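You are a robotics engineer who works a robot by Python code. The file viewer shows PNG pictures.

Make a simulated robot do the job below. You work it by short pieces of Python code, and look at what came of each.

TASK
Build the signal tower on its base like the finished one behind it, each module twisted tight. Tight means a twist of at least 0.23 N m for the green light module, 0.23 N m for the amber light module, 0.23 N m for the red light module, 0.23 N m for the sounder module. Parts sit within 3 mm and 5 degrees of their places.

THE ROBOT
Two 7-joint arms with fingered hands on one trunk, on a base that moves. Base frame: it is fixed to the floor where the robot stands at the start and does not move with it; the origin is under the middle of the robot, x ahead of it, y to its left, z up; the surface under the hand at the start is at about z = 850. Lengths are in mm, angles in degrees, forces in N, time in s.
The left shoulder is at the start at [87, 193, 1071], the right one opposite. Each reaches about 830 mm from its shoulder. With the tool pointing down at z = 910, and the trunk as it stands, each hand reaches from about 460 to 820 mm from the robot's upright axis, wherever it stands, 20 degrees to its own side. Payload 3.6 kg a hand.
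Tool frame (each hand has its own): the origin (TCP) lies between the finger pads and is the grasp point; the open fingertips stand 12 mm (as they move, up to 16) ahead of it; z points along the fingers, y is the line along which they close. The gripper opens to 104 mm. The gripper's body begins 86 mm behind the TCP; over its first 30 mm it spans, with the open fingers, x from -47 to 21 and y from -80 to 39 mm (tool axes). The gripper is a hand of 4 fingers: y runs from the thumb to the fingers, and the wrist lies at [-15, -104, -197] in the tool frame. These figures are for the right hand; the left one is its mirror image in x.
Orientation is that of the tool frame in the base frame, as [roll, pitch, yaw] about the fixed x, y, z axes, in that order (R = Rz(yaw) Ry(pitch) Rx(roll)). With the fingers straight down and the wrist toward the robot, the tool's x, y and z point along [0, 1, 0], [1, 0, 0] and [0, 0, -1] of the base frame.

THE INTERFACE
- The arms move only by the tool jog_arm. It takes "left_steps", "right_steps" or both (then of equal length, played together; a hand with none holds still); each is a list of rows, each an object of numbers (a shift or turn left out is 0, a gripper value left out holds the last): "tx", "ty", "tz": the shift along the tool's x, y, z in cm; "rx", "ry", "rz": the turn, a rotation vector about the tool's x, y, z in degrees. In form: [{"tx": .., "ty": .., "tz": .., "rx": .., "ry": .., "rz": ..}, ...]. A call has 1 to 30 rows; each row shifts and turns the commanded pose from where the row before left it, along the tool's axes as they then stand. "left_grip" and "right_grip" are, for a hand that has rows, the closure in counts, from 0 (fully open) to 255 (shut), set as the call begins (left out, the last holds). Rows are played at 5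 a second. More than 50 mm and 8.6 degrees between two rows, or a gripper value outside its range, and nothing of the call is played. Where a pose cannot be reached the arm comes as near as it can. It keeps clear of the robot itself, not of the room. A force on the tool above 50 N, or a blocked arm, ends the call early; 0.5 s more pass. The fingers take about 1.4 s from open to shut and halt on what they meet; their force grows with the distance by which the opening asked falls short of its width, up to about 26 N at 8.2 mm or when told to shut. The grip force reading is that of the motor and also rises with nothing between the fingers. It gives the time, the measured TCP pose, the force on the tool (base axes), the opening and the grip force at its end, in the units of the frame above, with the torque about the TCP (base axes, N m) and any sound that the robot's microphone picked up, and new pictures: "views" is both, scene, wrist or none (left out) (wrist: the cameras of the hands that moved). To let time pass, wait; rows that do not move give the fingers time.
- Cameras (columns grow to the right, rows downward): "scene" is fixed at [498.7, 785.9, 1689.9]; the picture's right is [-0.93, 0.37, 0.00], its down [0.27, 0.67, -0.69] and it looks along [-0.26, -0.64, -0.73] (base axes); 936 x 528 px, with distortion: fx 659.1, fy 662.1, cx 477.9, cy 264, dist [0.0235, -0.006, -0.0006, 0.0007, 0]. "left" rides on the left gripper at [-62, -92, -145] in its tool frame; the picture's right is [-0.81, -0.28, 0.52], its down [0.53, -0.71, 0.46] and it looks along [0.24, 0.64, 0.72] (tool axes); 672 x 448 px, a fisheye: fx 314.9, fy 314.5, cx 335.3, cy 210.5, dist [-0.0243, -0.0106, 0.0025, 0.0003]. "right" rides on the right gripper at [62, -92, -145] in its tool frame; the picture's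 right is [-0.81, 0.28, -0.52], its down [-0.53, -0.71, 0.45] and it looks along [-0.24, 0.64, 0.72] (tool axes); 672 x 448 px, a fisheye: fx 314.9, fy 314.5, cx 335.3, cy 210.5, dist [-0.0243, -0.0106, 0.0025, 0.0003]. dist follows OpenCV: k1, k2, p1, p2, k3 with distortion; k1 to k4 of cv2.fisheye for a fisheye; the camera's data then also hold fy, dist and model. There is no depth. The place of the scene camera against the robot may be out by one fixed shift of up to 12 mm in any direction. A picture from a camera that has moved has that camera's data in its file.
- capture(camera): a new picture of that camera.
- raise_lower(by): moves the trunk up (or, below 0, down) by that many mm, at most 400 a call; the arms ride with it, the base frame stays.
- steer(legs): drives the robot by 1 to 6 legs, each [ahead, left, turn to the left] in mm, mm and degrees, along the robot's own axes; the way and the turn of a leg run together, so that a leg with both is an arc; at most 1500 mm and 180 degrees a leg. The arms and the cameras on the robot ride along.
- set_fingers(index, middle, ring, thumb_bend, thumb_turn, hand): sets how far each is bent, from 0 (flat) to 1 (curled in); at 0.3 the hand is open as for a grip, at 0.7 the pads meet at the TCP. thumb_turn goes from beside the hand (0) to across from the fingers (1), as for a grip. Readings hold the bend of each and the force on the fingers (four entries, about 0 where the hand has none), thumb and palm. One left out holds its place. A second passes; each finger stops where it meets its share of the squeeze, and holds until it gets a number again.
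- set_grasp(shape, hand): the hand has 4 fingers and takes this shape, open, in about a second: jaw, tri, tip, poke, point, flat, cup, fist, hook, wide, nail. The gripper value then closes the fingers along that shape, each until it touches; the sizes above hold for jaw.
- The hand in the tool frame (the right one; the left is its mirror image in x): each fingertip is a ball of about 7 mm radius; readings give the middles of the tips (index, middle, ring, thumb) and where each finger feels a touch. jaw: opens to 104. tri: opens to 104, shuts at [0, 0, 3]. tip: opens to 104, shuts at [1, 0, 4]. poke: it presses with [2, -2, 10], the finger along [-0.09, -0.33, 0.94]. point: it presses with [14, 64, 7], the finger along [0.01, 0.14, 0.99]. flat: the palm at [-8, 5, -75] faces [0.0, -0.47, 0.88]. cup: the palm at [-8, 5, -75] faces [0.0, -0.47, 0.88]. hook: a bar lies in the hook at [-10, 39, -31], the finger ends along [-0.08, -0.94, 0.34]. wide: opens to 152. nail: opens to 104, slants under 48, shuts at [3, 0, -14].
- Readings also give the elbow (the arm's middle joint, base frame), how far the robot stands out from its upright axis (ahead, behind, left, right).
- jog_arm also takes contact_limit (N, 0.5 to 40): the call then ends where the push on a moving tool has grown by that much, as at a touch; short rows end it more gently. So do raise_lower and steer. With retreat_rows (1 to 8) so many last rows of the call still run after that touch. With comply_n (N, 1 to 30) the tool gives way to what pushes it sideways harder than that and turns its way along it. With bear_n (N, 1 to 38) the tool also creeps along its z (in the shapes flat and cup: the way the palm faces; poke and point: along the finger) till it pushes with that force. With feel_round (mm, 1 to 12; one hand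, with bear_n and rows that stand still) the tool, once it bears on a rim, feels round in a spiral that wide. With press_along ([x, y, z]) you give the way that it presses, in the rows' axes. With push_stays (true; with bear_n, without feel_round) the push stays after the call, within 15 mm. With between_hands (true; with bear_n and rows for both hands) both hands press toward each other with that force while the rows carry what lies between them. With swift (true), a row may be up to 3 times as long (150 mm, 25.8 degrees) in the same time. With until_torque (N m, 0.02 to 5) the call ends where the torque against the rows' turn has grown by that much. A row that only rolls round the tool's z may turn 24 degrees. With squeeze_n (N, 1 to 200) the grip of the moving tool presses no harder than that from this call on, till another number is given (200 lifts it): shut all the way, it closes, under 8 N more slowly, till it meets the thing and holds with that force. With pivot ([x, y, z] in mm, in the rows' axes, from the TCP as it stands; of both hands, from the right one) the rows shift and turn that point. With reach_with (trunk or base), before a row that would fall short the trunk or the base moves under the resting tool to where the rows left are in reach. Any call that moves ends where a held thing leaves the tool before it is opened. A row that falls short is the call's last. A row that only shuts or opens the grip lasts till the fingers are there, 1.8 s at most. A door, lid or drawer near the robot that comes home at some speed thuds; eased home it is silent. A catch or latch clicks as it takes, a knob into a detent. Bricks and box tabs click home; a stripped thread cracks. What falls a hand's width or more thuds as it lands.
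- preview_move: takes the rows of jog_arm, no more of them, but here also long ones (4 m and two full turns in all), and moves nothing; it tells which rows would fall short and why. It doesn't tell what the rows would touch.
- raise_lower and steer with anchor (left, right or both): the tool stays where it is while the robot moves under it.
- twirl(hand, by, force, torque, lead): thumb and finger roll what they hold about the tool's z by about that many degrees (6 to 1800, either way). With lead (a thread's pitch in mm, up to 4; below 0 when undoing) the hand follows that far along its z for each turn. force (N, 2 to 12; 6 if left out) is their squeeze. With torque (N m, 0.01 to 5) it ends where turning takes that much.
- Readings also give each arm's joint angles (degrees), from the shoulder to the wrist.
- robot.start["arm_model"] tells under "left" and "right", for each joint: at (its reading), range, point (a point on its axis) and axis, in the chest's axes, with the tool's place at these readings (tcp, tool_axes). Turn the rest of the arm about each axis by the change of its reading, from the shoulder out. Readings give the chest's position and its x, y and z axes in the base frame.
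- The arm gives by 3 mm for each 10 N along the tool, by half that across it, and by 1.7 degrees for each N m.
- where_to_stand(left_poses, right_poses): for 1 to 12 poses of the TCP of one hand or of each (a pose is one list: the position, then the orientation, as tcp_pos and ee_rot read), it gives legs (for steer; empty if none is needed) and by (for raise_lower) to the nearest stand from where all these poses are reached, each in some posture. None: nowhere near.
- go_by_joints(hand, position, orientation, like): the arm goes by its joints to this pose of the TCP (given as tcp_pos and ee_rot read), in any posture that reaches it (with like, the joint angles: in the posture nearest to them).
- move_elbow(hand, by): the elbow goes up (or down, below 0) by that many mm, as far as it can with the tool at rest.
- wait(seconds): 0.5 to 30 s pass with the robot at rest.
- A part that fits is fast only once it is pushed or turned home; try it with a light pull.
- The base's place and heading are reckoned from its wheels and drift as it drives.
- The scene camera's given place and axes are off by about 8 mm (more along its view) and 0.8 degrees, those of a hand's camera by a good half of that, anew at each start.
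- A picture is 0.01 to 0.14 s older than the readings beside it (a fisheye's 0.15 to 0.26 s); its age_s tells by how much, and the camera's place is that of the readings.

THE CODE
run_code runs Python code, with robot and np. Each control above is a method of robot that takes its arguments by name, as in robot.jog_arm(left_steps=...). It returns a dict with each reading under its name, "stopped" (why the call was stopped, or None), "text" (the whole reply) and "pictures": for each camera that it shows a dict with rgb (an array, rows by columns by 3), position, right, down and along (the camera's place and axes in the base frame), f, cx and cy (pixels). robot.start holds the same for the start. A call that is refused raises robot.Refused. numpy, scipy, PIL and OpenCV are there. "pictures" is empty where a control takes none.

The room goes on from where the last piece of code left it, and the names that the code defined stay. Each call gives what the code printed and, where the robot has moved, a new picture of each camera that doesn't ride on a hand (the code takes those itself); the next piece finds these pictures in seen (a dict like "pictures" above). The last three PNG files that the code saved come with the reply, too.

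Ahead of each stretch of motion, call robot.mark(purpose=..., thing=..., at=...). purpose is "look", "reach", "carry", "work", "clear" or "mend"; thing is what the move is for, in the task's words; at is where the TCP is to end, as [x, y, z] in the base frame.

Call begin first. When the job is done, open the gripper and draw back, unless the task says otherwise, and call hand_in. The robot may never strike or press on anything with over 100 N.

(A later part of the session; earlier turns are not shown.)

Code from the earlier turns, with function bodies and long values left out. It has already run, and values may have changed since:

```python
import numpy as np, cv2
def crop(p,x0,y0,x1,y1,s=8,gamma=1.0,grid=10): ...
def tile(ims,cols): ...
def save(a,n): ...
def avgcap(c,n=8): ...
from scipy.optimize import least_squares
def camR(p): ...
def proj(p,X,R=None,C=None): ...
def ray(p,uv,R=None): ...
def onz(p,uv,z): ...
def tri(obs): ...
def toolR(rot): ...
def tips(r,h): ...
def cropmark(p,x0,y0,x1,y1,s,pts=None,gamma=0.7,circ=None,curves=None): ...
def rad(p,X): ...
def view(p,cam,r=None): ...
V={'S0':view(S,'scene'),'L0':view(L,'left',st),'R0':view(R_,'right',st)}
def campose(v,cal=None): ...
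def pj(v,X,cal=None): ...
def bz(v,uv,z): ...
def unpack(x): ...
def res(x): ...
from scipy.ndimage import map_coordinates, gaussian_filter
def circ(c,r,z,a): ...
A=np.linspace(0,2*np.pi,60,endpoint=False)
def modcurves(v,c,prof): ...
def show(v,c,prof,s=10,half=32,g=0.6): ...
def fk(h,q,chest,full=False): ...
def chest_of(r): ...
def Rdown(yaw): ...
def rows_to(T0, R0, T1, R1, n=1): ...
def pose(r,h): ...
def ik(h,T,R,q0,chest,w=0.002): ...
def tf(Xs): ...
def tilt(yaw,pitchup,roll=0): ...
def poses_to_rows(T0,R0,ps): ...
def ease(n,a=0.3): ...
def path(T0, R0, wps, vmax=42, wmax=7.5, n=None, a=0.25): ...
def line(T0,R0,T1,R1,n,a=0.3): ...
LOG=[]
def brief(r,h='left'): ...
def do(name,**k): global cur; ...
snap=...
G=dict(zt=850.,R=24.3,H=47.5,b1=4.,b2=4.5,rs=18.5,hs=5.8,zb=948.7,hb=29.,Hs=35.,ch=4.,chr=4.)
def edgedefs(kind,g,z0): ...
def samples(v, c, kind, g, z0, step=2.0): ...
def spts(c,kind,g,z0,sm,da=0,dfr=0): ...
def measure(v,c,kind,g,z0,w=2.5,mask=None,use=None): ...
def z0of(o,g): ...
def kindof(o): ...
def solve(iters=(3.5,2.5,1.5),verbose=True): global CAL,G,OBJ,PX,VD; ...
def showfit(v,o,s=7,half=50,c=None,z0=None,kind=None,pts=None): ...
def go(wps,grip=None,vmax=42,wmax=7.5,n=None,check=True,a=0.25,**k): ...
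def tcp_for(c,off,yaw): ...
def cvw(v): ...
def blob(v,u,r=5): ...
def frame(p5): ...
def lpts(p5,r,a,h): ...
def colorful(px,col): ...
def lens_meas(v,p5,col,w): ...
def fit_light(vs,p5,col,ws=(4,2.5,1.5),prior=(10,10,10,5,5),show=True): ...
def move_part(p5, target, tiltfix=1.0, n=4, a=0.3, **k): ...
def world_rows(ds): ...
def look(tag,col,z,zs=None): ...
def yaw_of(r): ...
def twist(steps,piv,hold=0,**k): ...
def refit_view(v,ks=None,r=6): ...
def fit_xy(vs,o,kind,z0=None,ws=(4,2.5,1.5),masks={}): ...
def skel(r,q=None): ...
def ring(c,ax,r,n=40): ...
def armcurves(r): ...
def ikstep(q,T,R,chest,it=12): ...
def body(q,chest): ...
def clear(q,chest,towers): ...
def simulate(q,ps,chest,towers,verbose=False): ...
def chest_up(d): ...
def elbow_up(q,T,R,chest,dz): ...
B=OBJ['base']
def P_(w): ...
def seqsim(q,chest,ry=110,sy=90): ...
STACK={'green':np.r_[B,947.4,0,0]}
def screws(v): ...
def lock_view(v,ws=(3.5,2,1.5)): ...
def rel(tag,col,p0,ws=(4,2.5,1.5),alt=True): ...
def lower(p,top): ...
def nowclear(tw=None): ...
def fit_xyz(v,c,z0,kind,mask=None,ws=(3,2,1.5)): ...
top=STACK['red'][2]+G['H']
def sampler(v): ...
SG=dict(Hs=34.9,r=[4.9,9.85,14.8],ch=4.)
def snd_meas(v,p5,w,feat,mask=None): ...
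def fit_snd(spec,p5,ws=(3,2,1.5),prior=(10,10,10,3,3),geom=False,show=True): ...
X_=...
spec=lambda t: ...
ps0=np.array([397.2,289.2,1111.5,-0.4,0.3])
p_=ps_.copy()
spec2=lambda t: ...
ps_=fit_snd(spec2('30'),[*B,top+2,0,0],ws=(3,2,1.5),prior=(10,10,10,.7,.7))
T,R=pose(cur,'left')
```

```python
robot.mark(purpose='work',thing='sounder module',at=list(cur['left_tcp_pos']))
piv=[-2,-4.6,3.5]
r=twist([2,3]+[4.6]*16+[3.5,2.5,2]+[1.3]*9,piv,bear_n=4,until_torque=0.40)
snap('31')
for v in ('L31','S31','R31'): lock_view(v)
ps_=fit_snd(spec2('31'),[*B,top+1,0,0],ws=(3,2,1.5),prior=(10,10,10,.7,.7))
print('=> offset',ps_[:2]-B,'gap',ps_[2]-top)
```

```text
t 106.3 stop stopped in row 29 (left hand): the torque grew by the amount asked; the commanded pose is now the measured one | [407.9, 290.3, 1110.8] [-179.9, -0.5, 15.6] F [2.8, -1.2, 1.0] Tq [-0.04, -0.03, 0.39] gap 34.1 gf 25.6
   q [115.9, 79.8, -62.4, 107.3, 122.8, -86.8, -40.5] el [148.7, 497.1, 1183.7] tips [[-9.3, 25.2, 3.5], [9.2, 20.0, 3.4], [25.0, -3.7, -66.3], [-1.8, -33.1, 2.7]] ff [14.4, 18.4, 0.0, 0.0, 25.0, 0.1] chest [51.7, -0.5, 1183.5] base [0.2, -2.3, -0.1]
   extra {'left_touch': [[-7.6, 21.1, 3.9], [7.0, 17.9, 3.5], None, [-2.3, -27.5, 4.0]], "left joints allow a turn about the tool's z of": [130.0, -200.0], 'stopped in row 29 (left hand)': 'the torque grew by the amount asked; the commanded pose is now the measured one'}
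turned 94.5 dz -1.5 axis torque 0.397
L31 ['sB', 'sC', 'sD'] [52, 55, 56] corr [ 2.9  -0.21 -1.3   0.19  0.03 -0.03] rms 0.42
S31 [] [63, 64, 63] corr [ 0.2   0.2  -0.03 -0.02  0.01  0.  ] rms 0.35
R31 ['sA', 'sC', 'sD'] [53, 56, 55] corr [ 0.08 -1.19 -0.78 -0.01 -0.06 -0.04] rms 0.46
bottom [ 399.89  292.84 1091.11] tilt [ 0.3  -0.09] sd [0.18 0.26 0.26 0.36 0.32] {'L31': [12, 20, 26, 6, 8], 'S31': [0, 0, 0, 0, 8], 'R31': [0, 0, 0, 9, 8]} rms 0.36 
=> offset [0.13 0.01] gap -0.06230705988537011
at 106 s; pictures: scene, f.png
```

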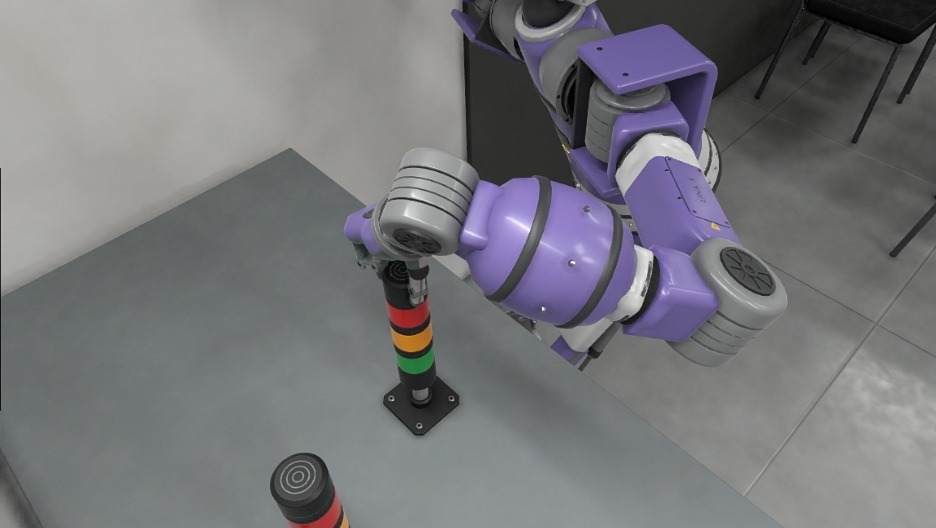

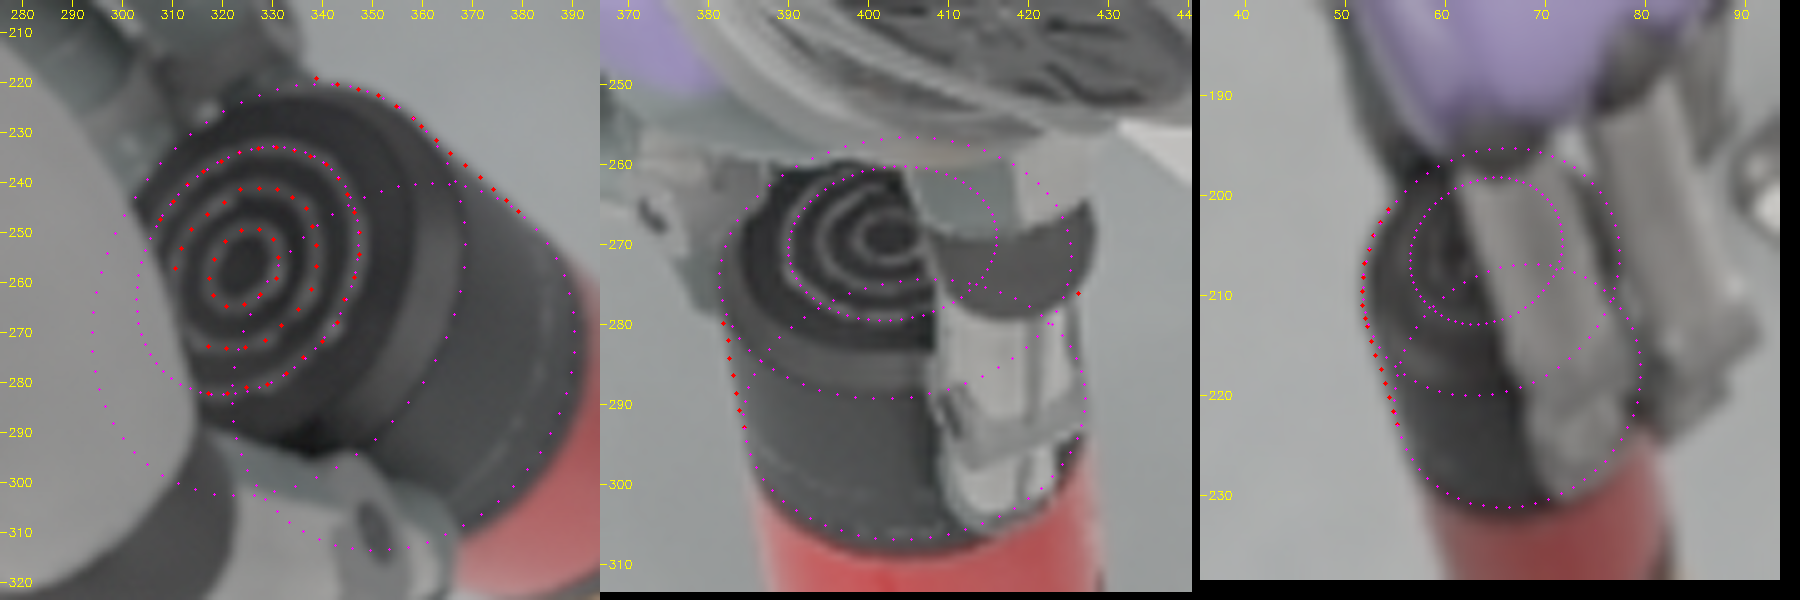

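```python
T,R=pose(cur,'left'); y=yaw_of(cur)
robot.mark(purpose='clear',thing='sounder module',at=[320,380,1200])
do('jog_arm',left_steps=[dict(tx=0.)],left_grip=0)
T,R=pose(cur,'left')
go([[T[0],T[1],1160,y],[375,325,1195,y+6],[320,380,1200,y+15]],vmax=32)
snap('32')
for v in ('S32','R32'): lock_view(v)
for col,p in STACK.items(): print(col,end=' '); fit_light(['S32','R32'],p,col,ws=(2,1.5),show=False)
ps_=fit_snd({'S32':(('ring','far','side'),None),'R32':(('far','side'),None)},[*B,top,0,0],ws=(2,1.5),prior=(10,10,10,2,2),show=False)
# the sample, measured the same way
for k,col in enumerate(('green','amber','red')): print('sample',col,end=' '); fit_light(['R32'],[555.5,490.5,947.4+48.2*k,0,0],col,ws=(3,2,1.5),prior=(1,1,10,.2,.2),show=False)
fit_snd({'S32':(('ring','far','side'),None),'R32':(('far','side'),None)},[555.5,490.5,1092,0,0],ws=(4,3,2,1.5),prior=(10,10,10,.3,.3),show=False)
save(tile([crop(V['S32'],360,245,475,445,5,.7),crop(V['R32'],25,80,145,300,4,.7)],2),'a.png')
save(cv2.resize(V['L32']['rgb'],None,fx=2,fy=2,interpolation=cv2.INTER_CUBIC),'L.png')
print([ (n,[k for k in r if 'sound' in k or 'heard' in k]) for n,k,r in LOG if any(w in r['text'].lower() for w in('sound','crack','thud','click','heard'))])
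```

```text
t 111.4 stop None | [407.2, 290.0, 1110.0] [-179.8, -0.5, 15.0] F [-0.2, 0.1, 0.3] Tq [-0.01, -0.03, -0.02] gap 97.9 gf 0.0
   q [115.9, 79.7, -62.4, 107.1, 123.0, -87.2, -41.1] el [154.7, 495.0, 1184.1] tips [[-8.8, 55.2, 4.3], [8.9, 58.9, 4.3], [24.6, -6.9, -55.1], [-0.8, -60.3, 0.8]] ff [0.0, 0.0, 0.1, 0.0, 0.1, 0.1] chest [51.4, -0.3, 1183.6] base [0.2, -2.3, -0.1]
   extra {'left_mean force': [0.37, -0.08, 0.14], 'right_mean force': [0.05, -0.11, 0.09], "left joints allow a turn about the tool's z of": [130.0, -200.0]}
8 rows
t 113.4 stop None | [318.5, 378.9, 1201.9] [-179.9, 0.0, 30.8] F [0.6, -0.8, 0.5] Tq [0.0, -0.02, -0.02] gap 97.9 gf 0.0
   q [125.1, 92.2, -51.6, 103.3, 128.0, -104.2, -30.2] el [79.2, 504.9, 1192.8] tips [[-8.8, 55.2, 4.3], [8.9, 58.9, 4.3], [24.6, -6.9, -55.1], [-0.8, -60.3, 0.8]] ff [0.0, 0.0, 0.0, 0.0, 0.0, 0.0] chest [51.4, -0.3, 1183.6] base [0.2, -2.3, -0.1]
   extra {"left joints allow a turn about the tool's z of": [30.0, -80.0]}
S32 [] [62, 66, 65] corr [ 0.3   0.24  0.03 -0.02  0.01  0.01] rms 0.35
R32 ['sA', 'sC', 'sD'] [53, 53, 56] corr [ 0.03 -0.94 -0.52 -0.01 -0.09 -0.  ] rms 0.31
green bottom [399.46 292.66 947.46] tilt about x,y [-0.52  0.24] sd [0.34 0.28 0.2  0.36 0.51] {'S32': 62, 'R32': 52} rms 0.26
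amber bottom [399.44 292.32 995.5 ] tilt about x,y [-0.61  0.44] sd [0.36 0.28 0.18 0.35 0.5 ] {'S32': 65, 'R32': 53} rms 0.24
red bottom [ 399.74  292.41 1043.81] tilt about x,y [-0.39  0.24] sd [0.33 0.27 0.15 0.34 0.46] {'S32': 65, 'R32': 56} rms 0.22
bottom [ 399.79  292.67 1092.32] tilt [-0.2   0.57] sd [0.21 0.39 0.35 0.48 0.42] {'S32': [12, 24, 36, 30, 16], 'R32': [0, 0, 0, 17, 16]} rms 0.25 
sample green bottom [554.11 490.96 948.89] tilt about x,y [-0.04 -0.02] sd [0.51 0.94 1.07 0.2  0.2 ] {'R32': 55} rms 0.34
sample amber bottom [554.16 490.86 996.89] tilt about x,y [-0.06 -0.02] sd [0.53 0.94 0.98 0.2  0.2 ] {'R32': 53} rms 0.35
sample red bottom [ 554.16  490.99 1044.96] tilt about x,y [-0.03 -0.03] sd [0.52 0.94 0.89 0.2  0.2 ] {'R32': 56} rms 0.38
bottom [ 554.89  491.58 1093.42] tilt [-0.01  0.2 ] sd [0.13 0.19 0.28 0.25 0.23] {'S32': [12, 24, 36, 30, 16], 'R32': [0, 0, 0, 30, 16]} rms 0.4 
[]
at 113 s; pictures: scene, a.png, L.png
```

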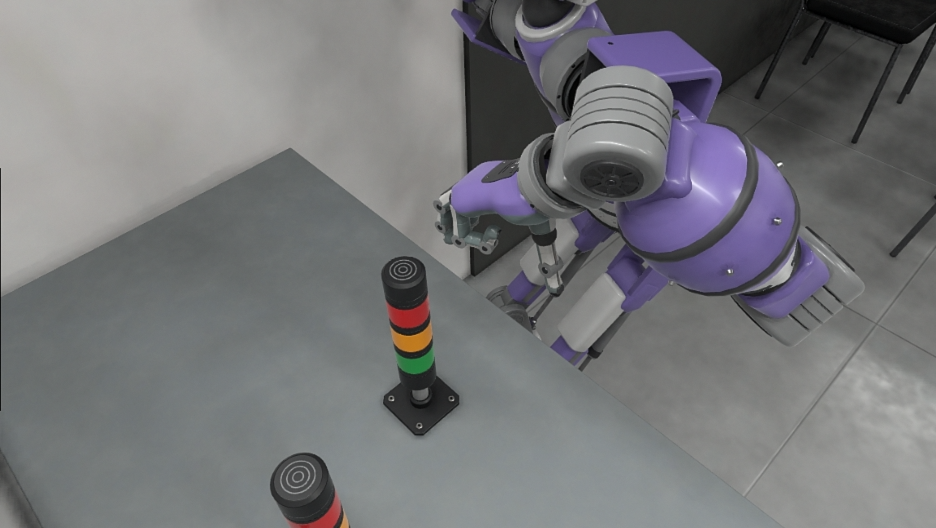

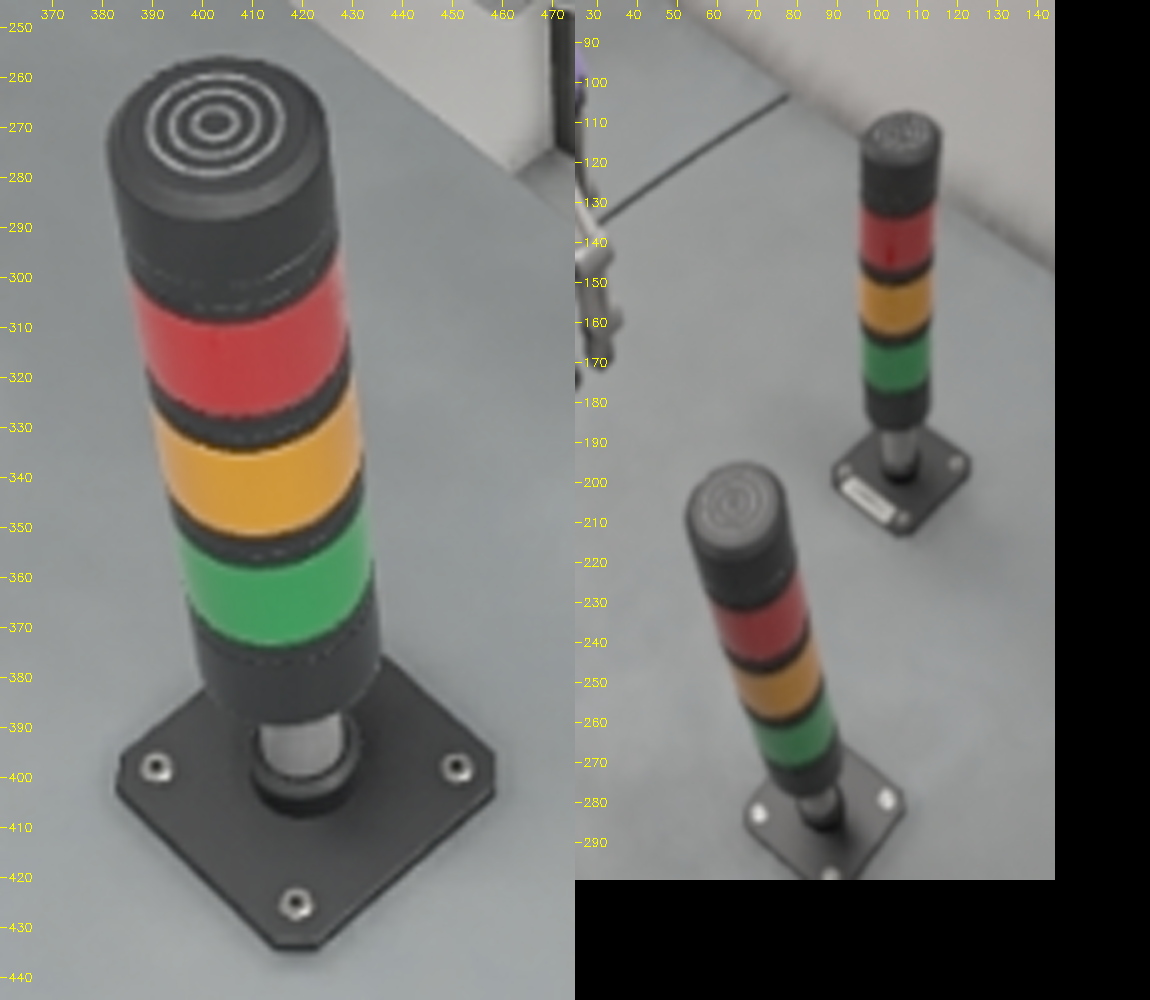

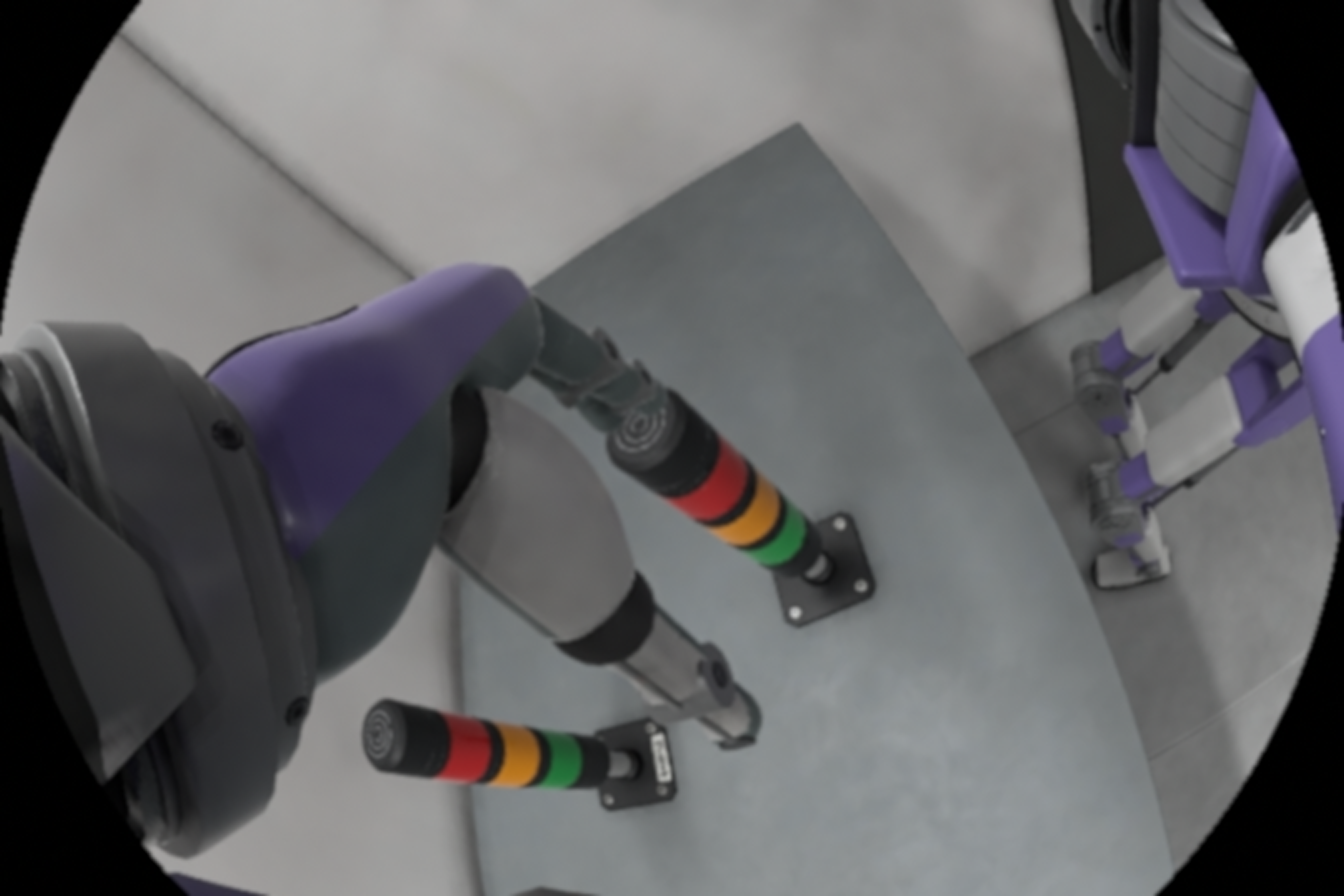

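Request:
hand_in()

```text
Handed in.
```

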